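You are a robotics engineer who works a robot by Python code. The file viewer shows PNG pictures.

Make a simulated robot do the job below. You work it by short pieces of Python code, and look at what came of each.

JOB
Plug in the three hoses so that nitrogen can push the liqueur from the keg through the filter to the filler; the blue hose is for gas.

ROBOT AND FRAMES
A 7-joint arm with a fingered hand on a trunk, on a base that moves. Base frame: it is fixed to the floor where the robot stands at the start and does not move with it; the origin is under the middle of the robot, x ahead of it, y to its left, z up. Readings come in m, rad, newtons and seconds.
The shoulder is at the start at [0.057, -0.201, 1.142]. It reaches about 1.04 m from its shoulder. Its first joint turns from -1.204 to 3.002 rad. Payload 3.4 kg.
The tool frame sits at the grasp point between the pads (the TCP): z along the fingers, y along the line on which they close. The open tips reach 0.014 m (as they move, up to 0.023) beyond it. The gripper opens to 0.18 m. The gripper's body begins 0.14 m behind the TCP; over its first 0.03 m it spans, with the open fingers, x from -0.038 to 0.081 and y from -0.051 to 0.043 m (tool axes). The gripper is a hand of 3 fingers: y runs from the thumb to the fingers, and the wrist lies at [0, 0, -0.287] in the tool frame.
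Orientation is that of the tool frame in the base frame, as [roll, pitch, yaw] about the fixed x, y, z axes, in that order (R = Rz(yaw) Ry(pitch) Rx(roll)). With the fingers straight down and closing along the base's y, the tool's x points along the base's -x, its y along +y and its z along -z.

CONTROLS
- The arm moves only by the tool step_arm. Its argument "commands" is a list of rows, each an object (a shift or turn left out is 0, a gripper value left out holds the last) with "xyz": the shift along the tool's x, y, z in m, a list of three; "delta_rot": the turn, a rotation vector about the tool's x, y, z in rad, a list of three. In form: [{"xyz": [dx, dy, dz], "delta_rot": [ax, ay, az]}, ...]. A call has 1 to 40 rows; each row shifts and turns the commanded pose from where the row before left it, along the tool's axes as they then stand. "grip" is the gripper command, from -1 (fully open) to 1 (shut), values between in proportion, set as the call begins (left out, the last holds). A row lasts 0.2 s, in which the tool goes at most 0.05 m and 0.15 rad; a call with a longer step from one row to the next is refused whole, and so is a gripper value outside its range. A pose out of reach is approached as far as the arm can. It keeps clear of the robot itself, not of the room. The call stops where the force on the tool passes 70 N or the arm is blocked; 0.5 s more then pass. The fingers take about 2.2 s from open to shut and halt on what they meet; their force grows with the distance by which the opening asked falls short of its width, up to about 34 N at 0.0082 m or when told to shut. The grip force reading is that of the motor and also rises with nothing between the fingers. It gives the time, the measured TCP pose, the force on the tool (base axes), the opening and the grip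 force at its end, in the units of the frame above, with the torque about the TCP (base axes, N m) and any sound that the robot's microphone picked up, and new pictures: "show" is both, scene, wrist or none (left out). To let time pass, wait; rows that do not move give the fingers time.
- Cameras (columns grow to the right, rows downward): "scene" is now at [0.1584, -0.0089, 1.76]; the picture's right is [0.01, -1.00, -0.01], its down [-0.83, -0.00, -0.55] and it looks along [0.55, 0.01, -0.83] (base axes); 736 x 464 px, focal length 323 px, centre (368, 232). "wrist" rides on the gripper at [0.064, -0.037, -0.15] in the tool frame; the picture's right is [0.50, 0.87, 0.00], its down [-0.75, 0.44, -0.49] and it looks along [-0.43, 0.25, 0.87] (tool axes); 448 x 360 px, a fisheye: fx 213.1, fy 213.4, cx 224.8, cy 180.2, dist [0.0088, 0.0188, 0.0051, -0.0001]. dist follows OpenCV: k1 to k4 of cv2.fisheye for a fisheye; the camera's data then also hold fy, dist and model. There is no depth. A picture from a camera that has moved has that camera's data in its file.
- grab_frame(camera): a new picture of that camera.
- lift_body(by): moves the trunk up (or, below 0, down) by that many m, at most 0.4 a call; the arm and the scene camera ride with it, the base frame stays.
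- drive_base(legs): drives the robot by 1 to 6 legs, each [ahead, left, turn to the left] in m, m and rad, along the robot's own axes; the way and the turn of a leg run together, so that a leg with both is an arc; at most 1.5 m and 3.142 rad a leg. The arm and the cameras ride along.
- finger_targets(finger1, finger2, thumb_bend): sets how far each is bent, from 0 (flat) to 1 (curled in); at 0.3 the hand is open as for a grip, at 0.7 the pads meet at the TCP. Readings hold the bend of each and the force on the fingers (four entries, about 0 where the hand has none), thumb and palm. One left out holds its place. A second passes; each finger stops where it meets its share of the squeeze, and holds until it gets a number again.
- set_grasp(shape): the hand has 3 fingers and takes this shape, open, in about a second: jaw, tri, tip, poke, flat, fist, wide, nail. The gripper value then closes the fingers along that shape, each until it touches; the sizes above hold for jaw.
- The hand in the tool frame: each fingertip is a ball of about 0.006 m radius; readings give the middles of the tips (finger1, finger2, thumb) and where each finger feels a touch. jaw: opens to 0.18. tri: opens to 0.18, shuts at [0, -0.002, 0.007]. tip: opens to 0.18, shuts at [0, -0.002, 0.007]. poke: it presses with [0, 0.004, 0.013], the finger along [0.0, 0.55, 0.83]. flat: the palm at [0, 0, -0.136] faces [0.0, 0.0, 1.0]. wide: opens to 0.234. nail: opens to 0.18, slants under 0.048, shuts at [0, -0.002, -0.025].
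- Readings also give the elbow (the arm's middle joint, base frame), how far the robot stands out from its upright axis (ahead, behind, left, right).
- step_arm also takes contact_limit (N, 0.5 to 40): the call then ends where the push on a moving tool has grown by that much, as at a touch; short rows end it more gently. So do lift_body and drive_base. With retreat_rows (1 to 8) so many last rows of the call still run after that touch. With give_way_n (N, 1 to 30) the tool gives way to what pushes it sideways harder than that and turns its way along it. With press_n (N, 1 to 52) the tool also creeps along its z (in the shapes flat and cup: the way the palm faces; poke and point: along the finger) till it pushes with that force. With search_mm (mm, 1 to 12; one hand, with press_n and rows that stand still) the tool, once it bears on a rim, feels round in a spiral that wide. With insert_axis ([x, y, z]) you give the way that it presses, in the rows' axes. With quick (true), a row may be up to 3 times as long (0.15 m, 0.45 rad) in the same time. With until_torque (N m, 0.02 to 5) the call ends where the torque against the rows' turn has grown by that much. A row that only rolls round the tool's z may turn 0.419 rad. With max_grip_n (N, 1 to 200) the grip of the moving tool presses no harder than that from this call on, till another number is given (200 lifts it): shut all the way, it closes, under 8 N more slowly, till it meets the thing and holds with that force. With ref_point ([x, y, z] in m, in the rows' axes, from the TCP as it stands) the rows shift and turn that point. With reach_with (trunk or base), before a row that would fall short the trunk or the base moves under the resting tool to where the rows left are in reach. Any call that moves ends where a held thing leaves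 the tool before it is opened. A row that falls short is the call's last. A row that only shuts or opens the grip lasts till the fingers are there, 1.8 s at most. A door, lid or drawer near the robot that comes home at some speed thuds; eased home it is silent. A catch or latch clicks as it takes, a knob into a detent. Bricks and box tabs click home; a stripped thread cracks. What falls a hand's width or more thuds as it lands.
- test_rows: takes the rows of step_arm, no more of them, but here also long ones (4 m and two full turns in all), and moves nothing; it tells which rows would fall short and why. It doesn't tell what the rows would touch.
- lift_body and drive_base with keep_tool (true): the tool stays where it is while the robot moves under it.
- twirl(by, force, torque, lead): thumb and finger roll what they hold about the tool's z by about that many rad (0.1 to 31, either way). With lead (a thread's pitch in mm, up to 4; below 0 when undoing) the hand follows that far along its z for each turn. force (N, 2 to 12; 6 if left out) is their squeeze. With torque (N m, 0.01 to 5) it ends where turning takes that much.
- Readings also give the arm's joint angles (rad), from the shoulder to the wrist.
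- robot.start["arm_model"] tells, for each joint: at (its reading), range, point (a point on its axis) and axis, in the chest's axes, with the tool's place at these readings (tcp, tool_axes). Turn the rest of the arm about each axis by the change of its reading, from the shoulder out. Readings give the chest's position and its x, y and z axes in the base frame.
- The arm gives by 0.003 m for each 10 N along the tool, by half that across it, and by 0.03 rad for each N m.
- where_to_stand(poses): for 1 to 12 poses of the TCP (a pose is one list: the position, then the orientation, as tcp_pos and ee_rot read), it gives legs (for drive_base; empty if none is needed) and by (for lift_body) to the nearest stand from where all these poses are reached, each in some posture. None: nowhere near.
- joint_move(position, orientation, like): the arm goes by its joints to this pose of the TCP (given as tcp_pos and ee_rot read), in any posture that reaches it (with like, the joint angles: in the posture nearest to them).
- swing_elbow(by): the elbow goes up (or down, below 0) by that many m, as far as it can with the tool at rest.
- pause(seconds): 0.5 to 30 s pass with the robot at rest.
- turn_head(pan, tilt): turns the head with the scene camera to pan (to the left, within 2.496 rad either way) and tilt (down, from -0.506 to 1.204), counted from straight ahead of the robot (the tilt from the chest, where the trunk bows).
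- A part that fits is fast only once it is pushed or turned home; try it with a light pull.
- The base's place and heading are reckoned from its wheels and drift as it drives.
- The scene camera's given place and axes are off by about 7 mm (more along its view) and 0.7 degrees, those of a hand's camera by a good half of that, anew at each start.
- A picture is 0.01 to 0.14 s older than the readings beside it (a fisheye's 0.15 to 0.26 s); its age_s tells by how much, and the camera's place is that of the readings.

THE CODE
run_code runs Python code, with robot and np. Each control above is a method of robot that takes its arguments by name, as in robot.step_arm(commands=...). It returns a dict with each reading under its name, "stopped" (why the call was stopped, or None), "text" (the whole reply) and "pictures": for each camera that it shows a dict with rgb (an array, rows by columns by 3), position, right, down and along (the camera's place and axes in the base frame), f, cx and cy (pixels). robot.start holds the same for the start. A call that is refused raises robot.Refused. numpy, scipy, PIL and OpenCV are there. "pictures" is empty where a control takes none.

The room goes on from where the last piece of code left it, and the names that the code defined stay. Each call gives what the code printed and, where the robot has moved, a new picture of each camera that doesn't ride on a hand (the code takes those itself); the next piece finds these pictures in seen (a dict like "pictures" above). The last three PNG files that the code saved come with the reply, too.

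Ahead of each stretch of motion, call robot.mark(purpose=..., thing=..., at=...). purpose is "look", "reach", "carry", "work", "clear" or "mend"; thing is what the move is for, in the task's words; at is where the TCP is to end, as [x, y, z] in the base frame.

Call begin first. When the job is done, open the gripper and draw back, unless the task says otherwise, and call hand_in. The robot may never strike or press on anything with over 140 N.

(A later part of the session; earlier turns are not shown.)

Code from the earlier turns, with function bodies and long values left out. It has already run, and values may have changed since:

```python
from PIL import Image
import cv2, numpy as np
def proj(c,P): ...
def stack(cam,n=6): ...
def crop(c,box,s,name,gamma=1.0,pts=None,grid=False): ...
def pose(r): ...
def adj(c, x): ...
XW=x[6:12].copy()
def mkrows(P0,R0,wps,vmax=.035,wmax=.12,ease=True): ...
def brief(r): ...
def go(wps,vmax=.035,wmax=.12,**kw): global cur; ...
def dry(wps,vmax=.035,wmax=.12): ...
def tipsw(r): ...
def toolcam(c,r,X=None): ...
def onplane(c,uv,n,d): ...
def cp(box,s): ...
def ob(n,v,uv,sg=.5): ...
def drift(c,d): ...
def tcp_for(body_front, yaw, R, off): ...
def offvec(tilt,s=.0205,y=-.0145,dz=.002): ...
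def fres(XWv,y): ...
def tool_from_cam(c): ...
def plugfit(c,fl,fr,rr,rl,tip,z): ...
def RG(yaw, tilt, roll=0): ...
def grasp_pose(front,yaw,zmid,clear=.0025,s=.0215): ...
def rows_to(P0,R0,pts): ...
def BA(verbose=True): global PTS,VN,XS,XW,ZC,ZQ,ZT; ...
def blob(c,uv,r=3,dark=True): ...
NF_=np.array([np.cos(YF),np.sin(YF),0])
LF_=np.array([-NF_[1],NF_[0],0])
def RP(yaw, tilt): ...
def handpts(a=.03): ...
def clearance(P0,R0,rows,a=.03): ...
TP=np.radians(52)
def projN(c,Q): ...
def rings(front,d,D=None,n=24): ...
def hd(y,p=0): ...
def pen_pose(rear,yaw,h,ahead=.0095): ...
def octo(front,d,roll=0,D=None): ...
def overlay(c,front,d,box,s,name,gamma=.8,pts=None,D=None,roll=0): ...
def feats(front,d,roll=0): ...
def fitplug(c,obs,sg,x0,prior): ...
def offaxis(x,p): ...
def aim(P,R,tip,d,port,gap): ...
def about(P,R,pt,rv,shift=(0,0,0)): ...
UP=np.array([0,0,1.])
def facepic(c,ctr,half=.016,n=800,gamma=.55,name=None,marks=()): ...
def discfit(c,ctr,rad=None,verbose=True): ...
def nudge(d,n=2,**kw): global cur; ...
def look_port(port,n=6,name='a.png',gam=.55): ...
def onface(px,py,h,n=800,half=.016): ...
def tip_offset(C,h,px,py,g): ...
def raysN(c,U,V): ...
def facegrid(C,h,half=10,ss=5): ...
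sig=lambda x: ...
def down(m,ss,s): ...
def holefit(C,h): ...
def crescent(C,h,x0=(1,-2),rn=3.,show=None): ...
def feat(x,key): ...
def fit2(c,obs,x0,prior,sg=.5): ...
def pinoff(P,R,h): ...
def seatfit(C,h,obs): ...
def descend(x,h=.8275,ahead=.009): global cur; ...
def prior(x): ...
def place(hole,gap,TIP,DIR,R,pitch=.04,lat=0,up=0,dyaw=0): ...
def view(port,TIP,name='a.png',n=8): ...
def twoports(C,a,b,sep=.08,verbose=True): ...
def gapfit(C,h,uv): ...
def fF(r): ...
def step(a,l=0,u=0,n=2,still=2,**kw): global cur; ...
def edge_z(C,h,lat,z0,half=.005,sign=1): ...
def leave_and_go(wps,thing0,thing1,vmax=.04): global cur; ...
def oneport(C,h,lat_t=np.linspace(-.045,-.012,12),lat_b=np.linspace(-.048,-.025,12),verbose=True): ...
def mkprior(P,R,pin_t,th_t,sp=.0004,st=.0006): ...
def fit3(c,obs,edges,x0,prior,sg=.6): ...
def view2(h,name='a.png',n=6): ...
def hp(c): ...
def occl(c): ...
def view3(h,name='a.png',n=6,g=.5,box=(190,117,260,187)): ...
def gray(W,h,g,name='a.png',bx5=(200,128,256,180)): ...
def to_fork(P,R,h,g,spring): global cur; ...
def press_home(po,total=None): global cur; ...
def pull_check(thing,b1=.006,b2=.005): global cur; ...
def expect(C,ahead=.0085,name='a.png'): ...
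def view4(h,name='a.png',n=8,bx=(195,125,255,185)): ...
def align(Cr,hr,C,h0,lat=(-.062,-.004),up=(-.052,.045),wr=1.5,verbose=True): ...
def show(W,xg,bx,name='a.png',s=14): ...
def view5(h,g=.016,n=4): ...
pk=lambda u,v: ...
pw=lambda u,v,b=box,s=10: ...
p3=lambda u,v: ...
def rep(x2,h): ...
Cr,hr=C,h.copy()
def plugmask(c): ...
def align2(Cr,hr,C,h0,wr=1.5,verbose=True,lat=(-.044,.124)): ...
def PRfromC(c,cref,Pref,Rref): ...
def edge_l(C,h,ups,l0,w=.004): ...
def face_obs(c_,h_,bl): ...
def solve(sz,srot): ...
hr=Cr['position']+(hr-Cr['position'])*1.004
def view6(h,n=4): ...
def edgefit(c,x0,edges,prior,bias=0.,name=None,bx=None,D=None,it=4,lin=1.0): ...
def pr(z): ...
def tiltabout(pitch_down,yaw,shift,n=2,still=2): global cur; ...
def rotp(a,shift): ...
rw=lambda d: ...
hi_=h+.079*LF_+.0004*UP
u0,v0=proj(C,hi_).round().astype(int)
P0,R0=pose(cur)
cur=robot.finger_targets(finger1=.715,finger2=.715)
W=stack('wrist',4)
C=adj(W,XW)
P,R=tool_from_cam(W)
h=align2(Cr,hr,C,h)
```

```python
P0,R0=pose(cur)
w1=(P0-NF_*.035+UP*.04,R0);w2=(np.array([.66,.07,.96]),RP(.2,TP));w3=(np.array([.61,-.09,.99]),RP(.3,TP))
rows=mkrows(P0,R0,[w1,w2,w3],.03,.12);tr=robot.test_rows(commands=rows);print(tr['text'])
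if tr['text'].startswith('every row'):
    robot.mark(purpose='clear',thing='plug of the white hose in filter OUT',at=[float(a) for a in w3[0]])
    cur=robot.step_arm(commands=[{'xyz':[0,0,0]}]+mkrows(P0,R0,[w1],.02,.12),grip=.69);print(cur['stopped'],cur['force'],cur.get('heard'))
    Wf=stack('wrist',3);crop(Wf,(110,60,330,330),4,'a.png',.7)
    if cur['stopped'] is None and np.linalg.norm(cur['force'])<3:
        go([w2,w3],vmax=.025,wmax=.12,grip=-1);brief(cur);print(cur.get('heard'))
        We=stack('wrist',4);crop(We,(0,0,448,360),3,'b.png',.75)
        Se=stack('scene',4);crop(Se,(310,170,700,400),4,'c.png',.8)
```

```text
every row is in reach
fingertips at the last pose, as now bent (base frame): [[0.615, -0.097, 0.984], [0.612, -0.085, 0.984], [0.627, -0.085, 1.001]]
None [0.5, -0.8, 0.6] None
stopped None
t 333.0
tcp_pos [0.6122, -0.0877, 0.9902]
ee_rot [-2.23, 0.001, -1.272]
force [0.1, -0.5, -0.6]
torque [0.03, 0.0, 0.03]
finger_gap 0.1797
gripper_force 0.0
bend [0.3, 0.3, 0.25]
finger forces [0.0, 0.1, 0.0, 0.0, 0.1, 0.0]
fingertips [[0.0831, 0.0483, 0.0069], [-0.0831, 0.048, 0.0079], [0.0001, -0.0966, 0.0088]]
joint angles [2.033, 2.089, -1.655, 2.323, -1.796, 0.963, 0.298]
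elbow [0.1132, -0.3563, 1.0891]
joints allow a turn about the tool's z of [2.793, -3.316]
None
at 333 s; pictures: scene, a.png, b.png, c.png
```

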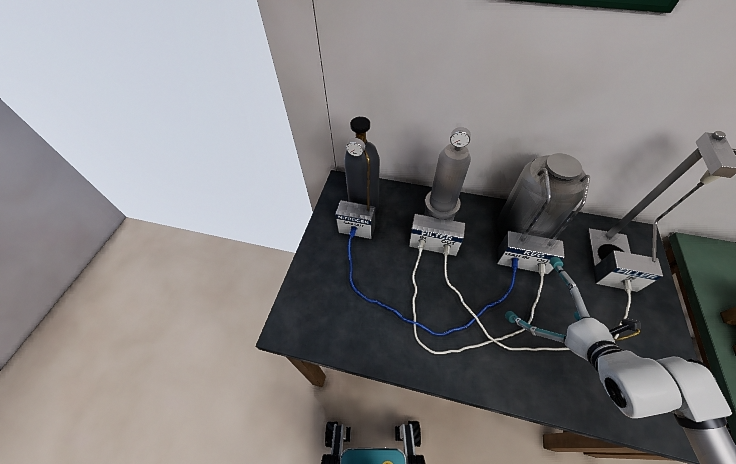

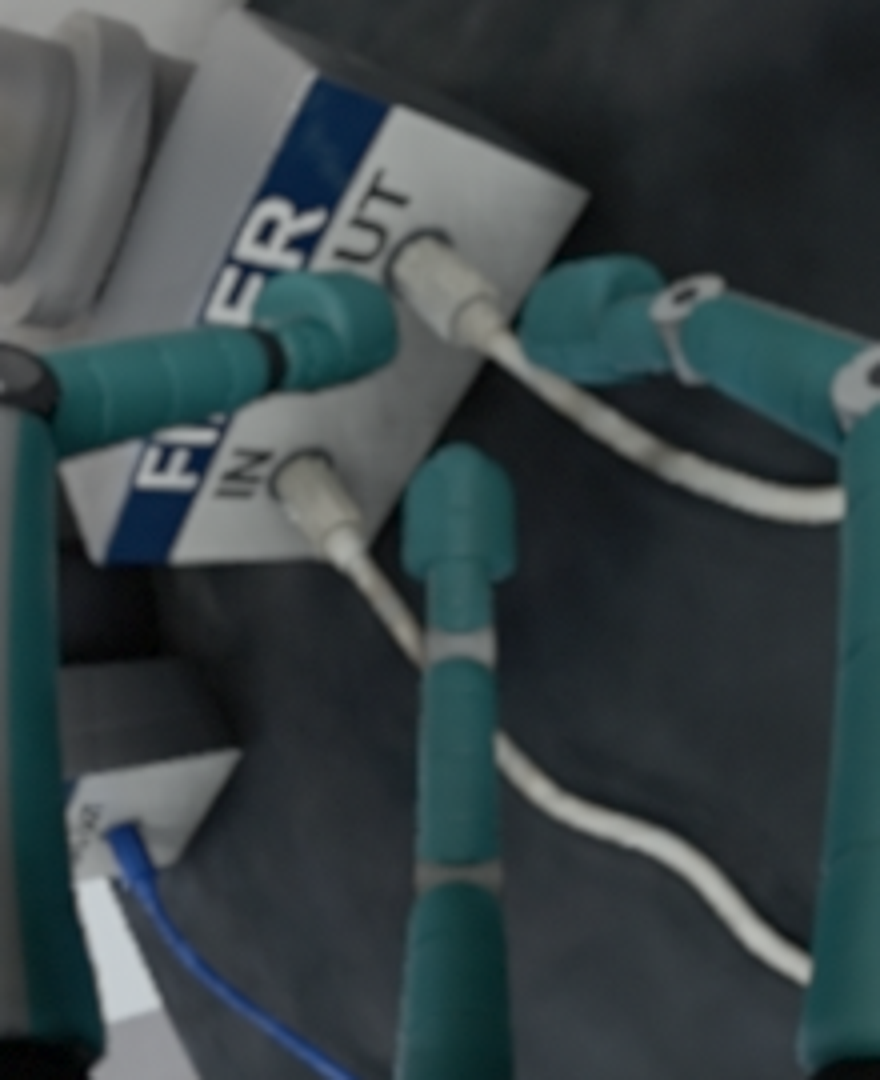

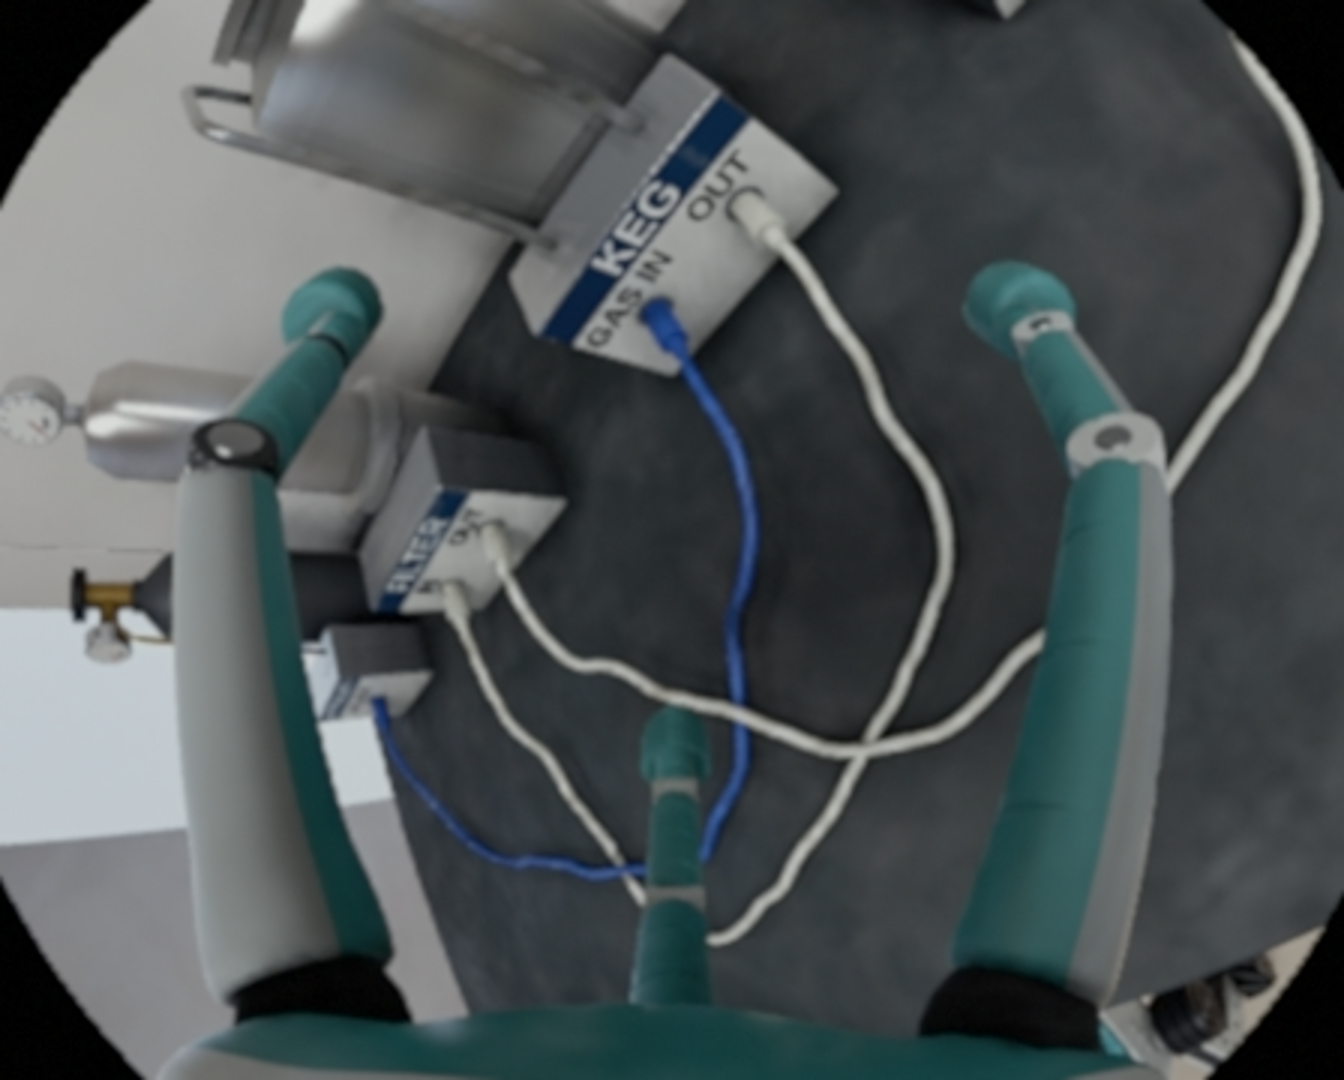

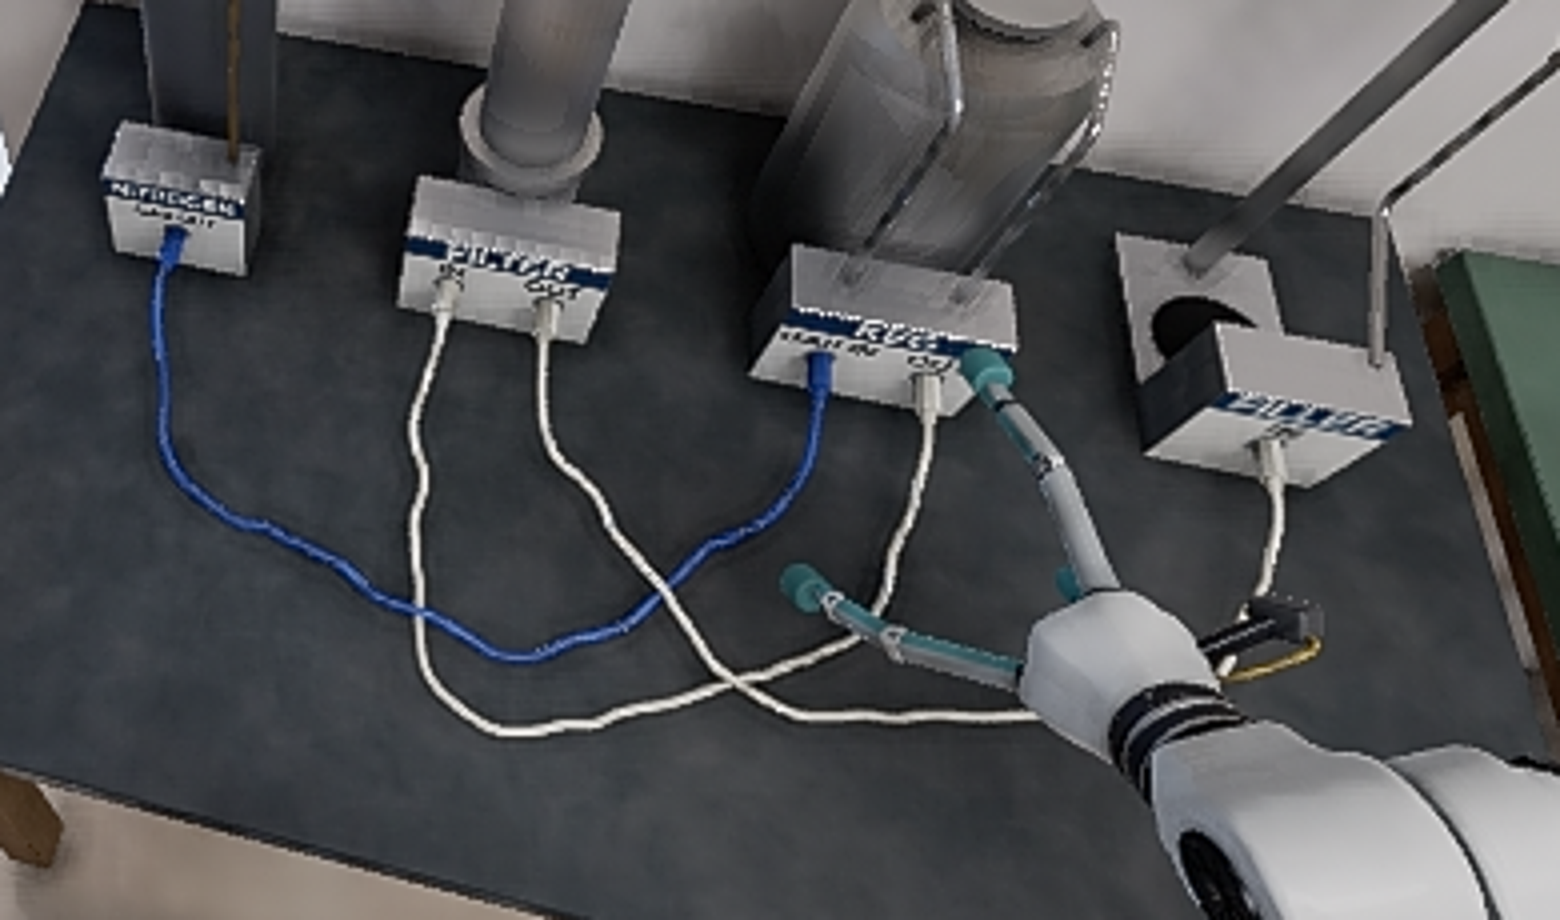

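```python
We=stack('wrist',10);Ce=adj(We,XW)
crop(We,(200,48,280,128),11,'a.png',.7)
crop(Wf,(122,252,166,296),16,'b.png',.6)
Se=stack('scene',10)
Image.fromarray(np.hstack([crop(Se,b_,12,None,.8) for b_ in((338,214,368,250),(412,228,458,264),(502,248,552,284),(614,268,642,304))])).save('c.png')
```

```text
at 333 s; pictures: a.png, b.png, c.png
```

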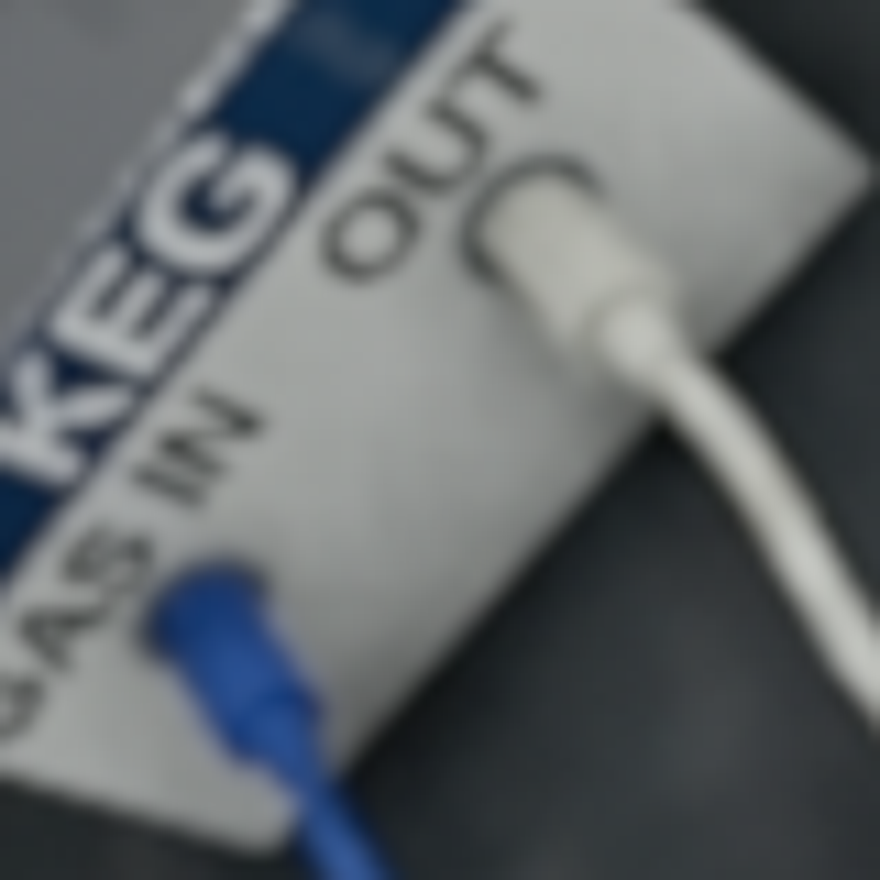

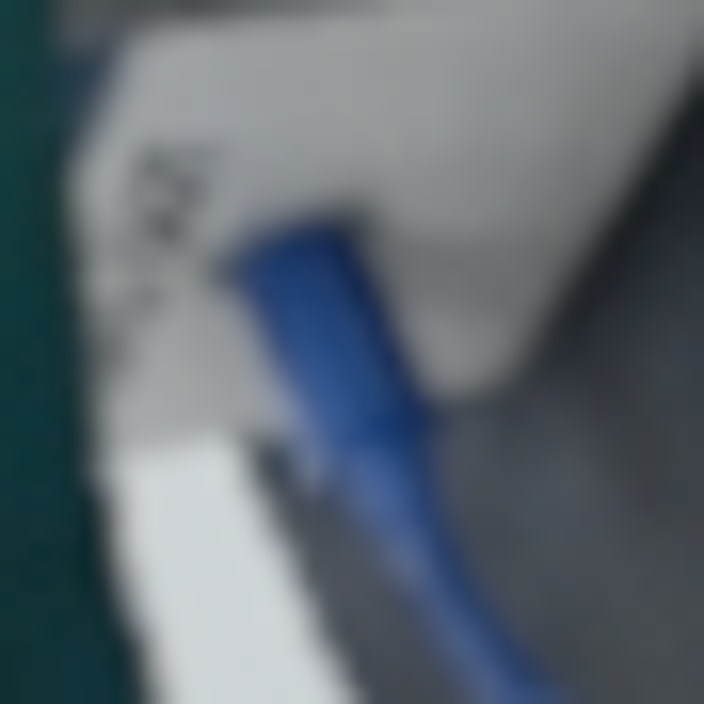

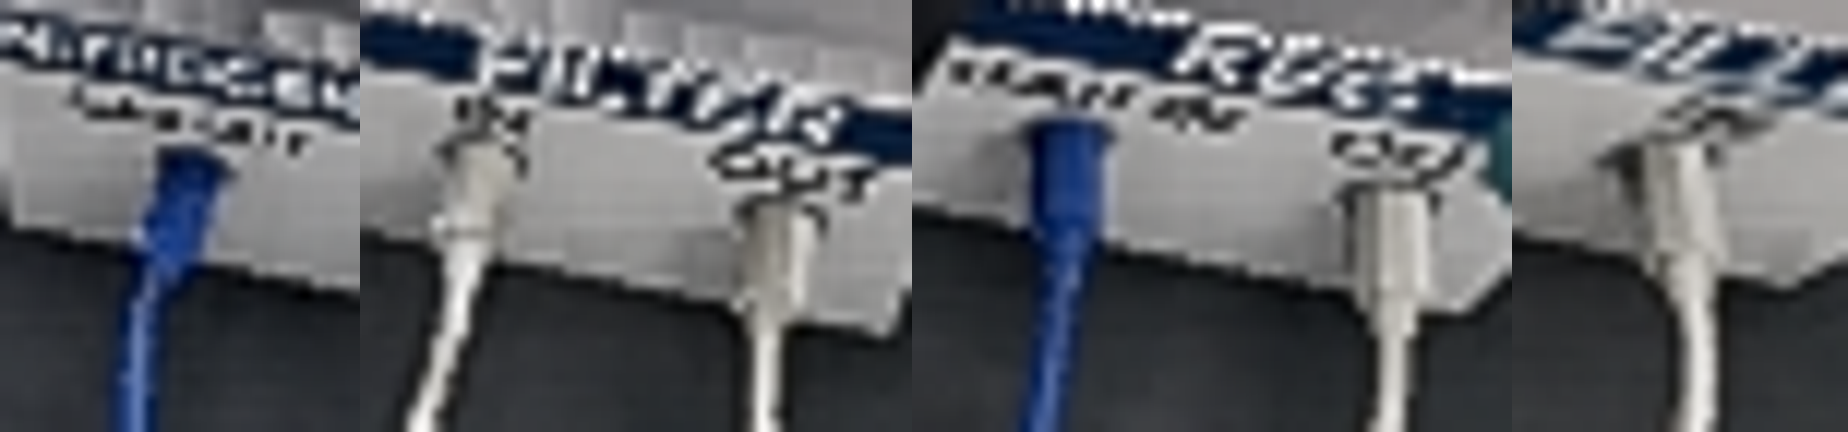

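Request:
hand_in()

```text
Handed in.
```

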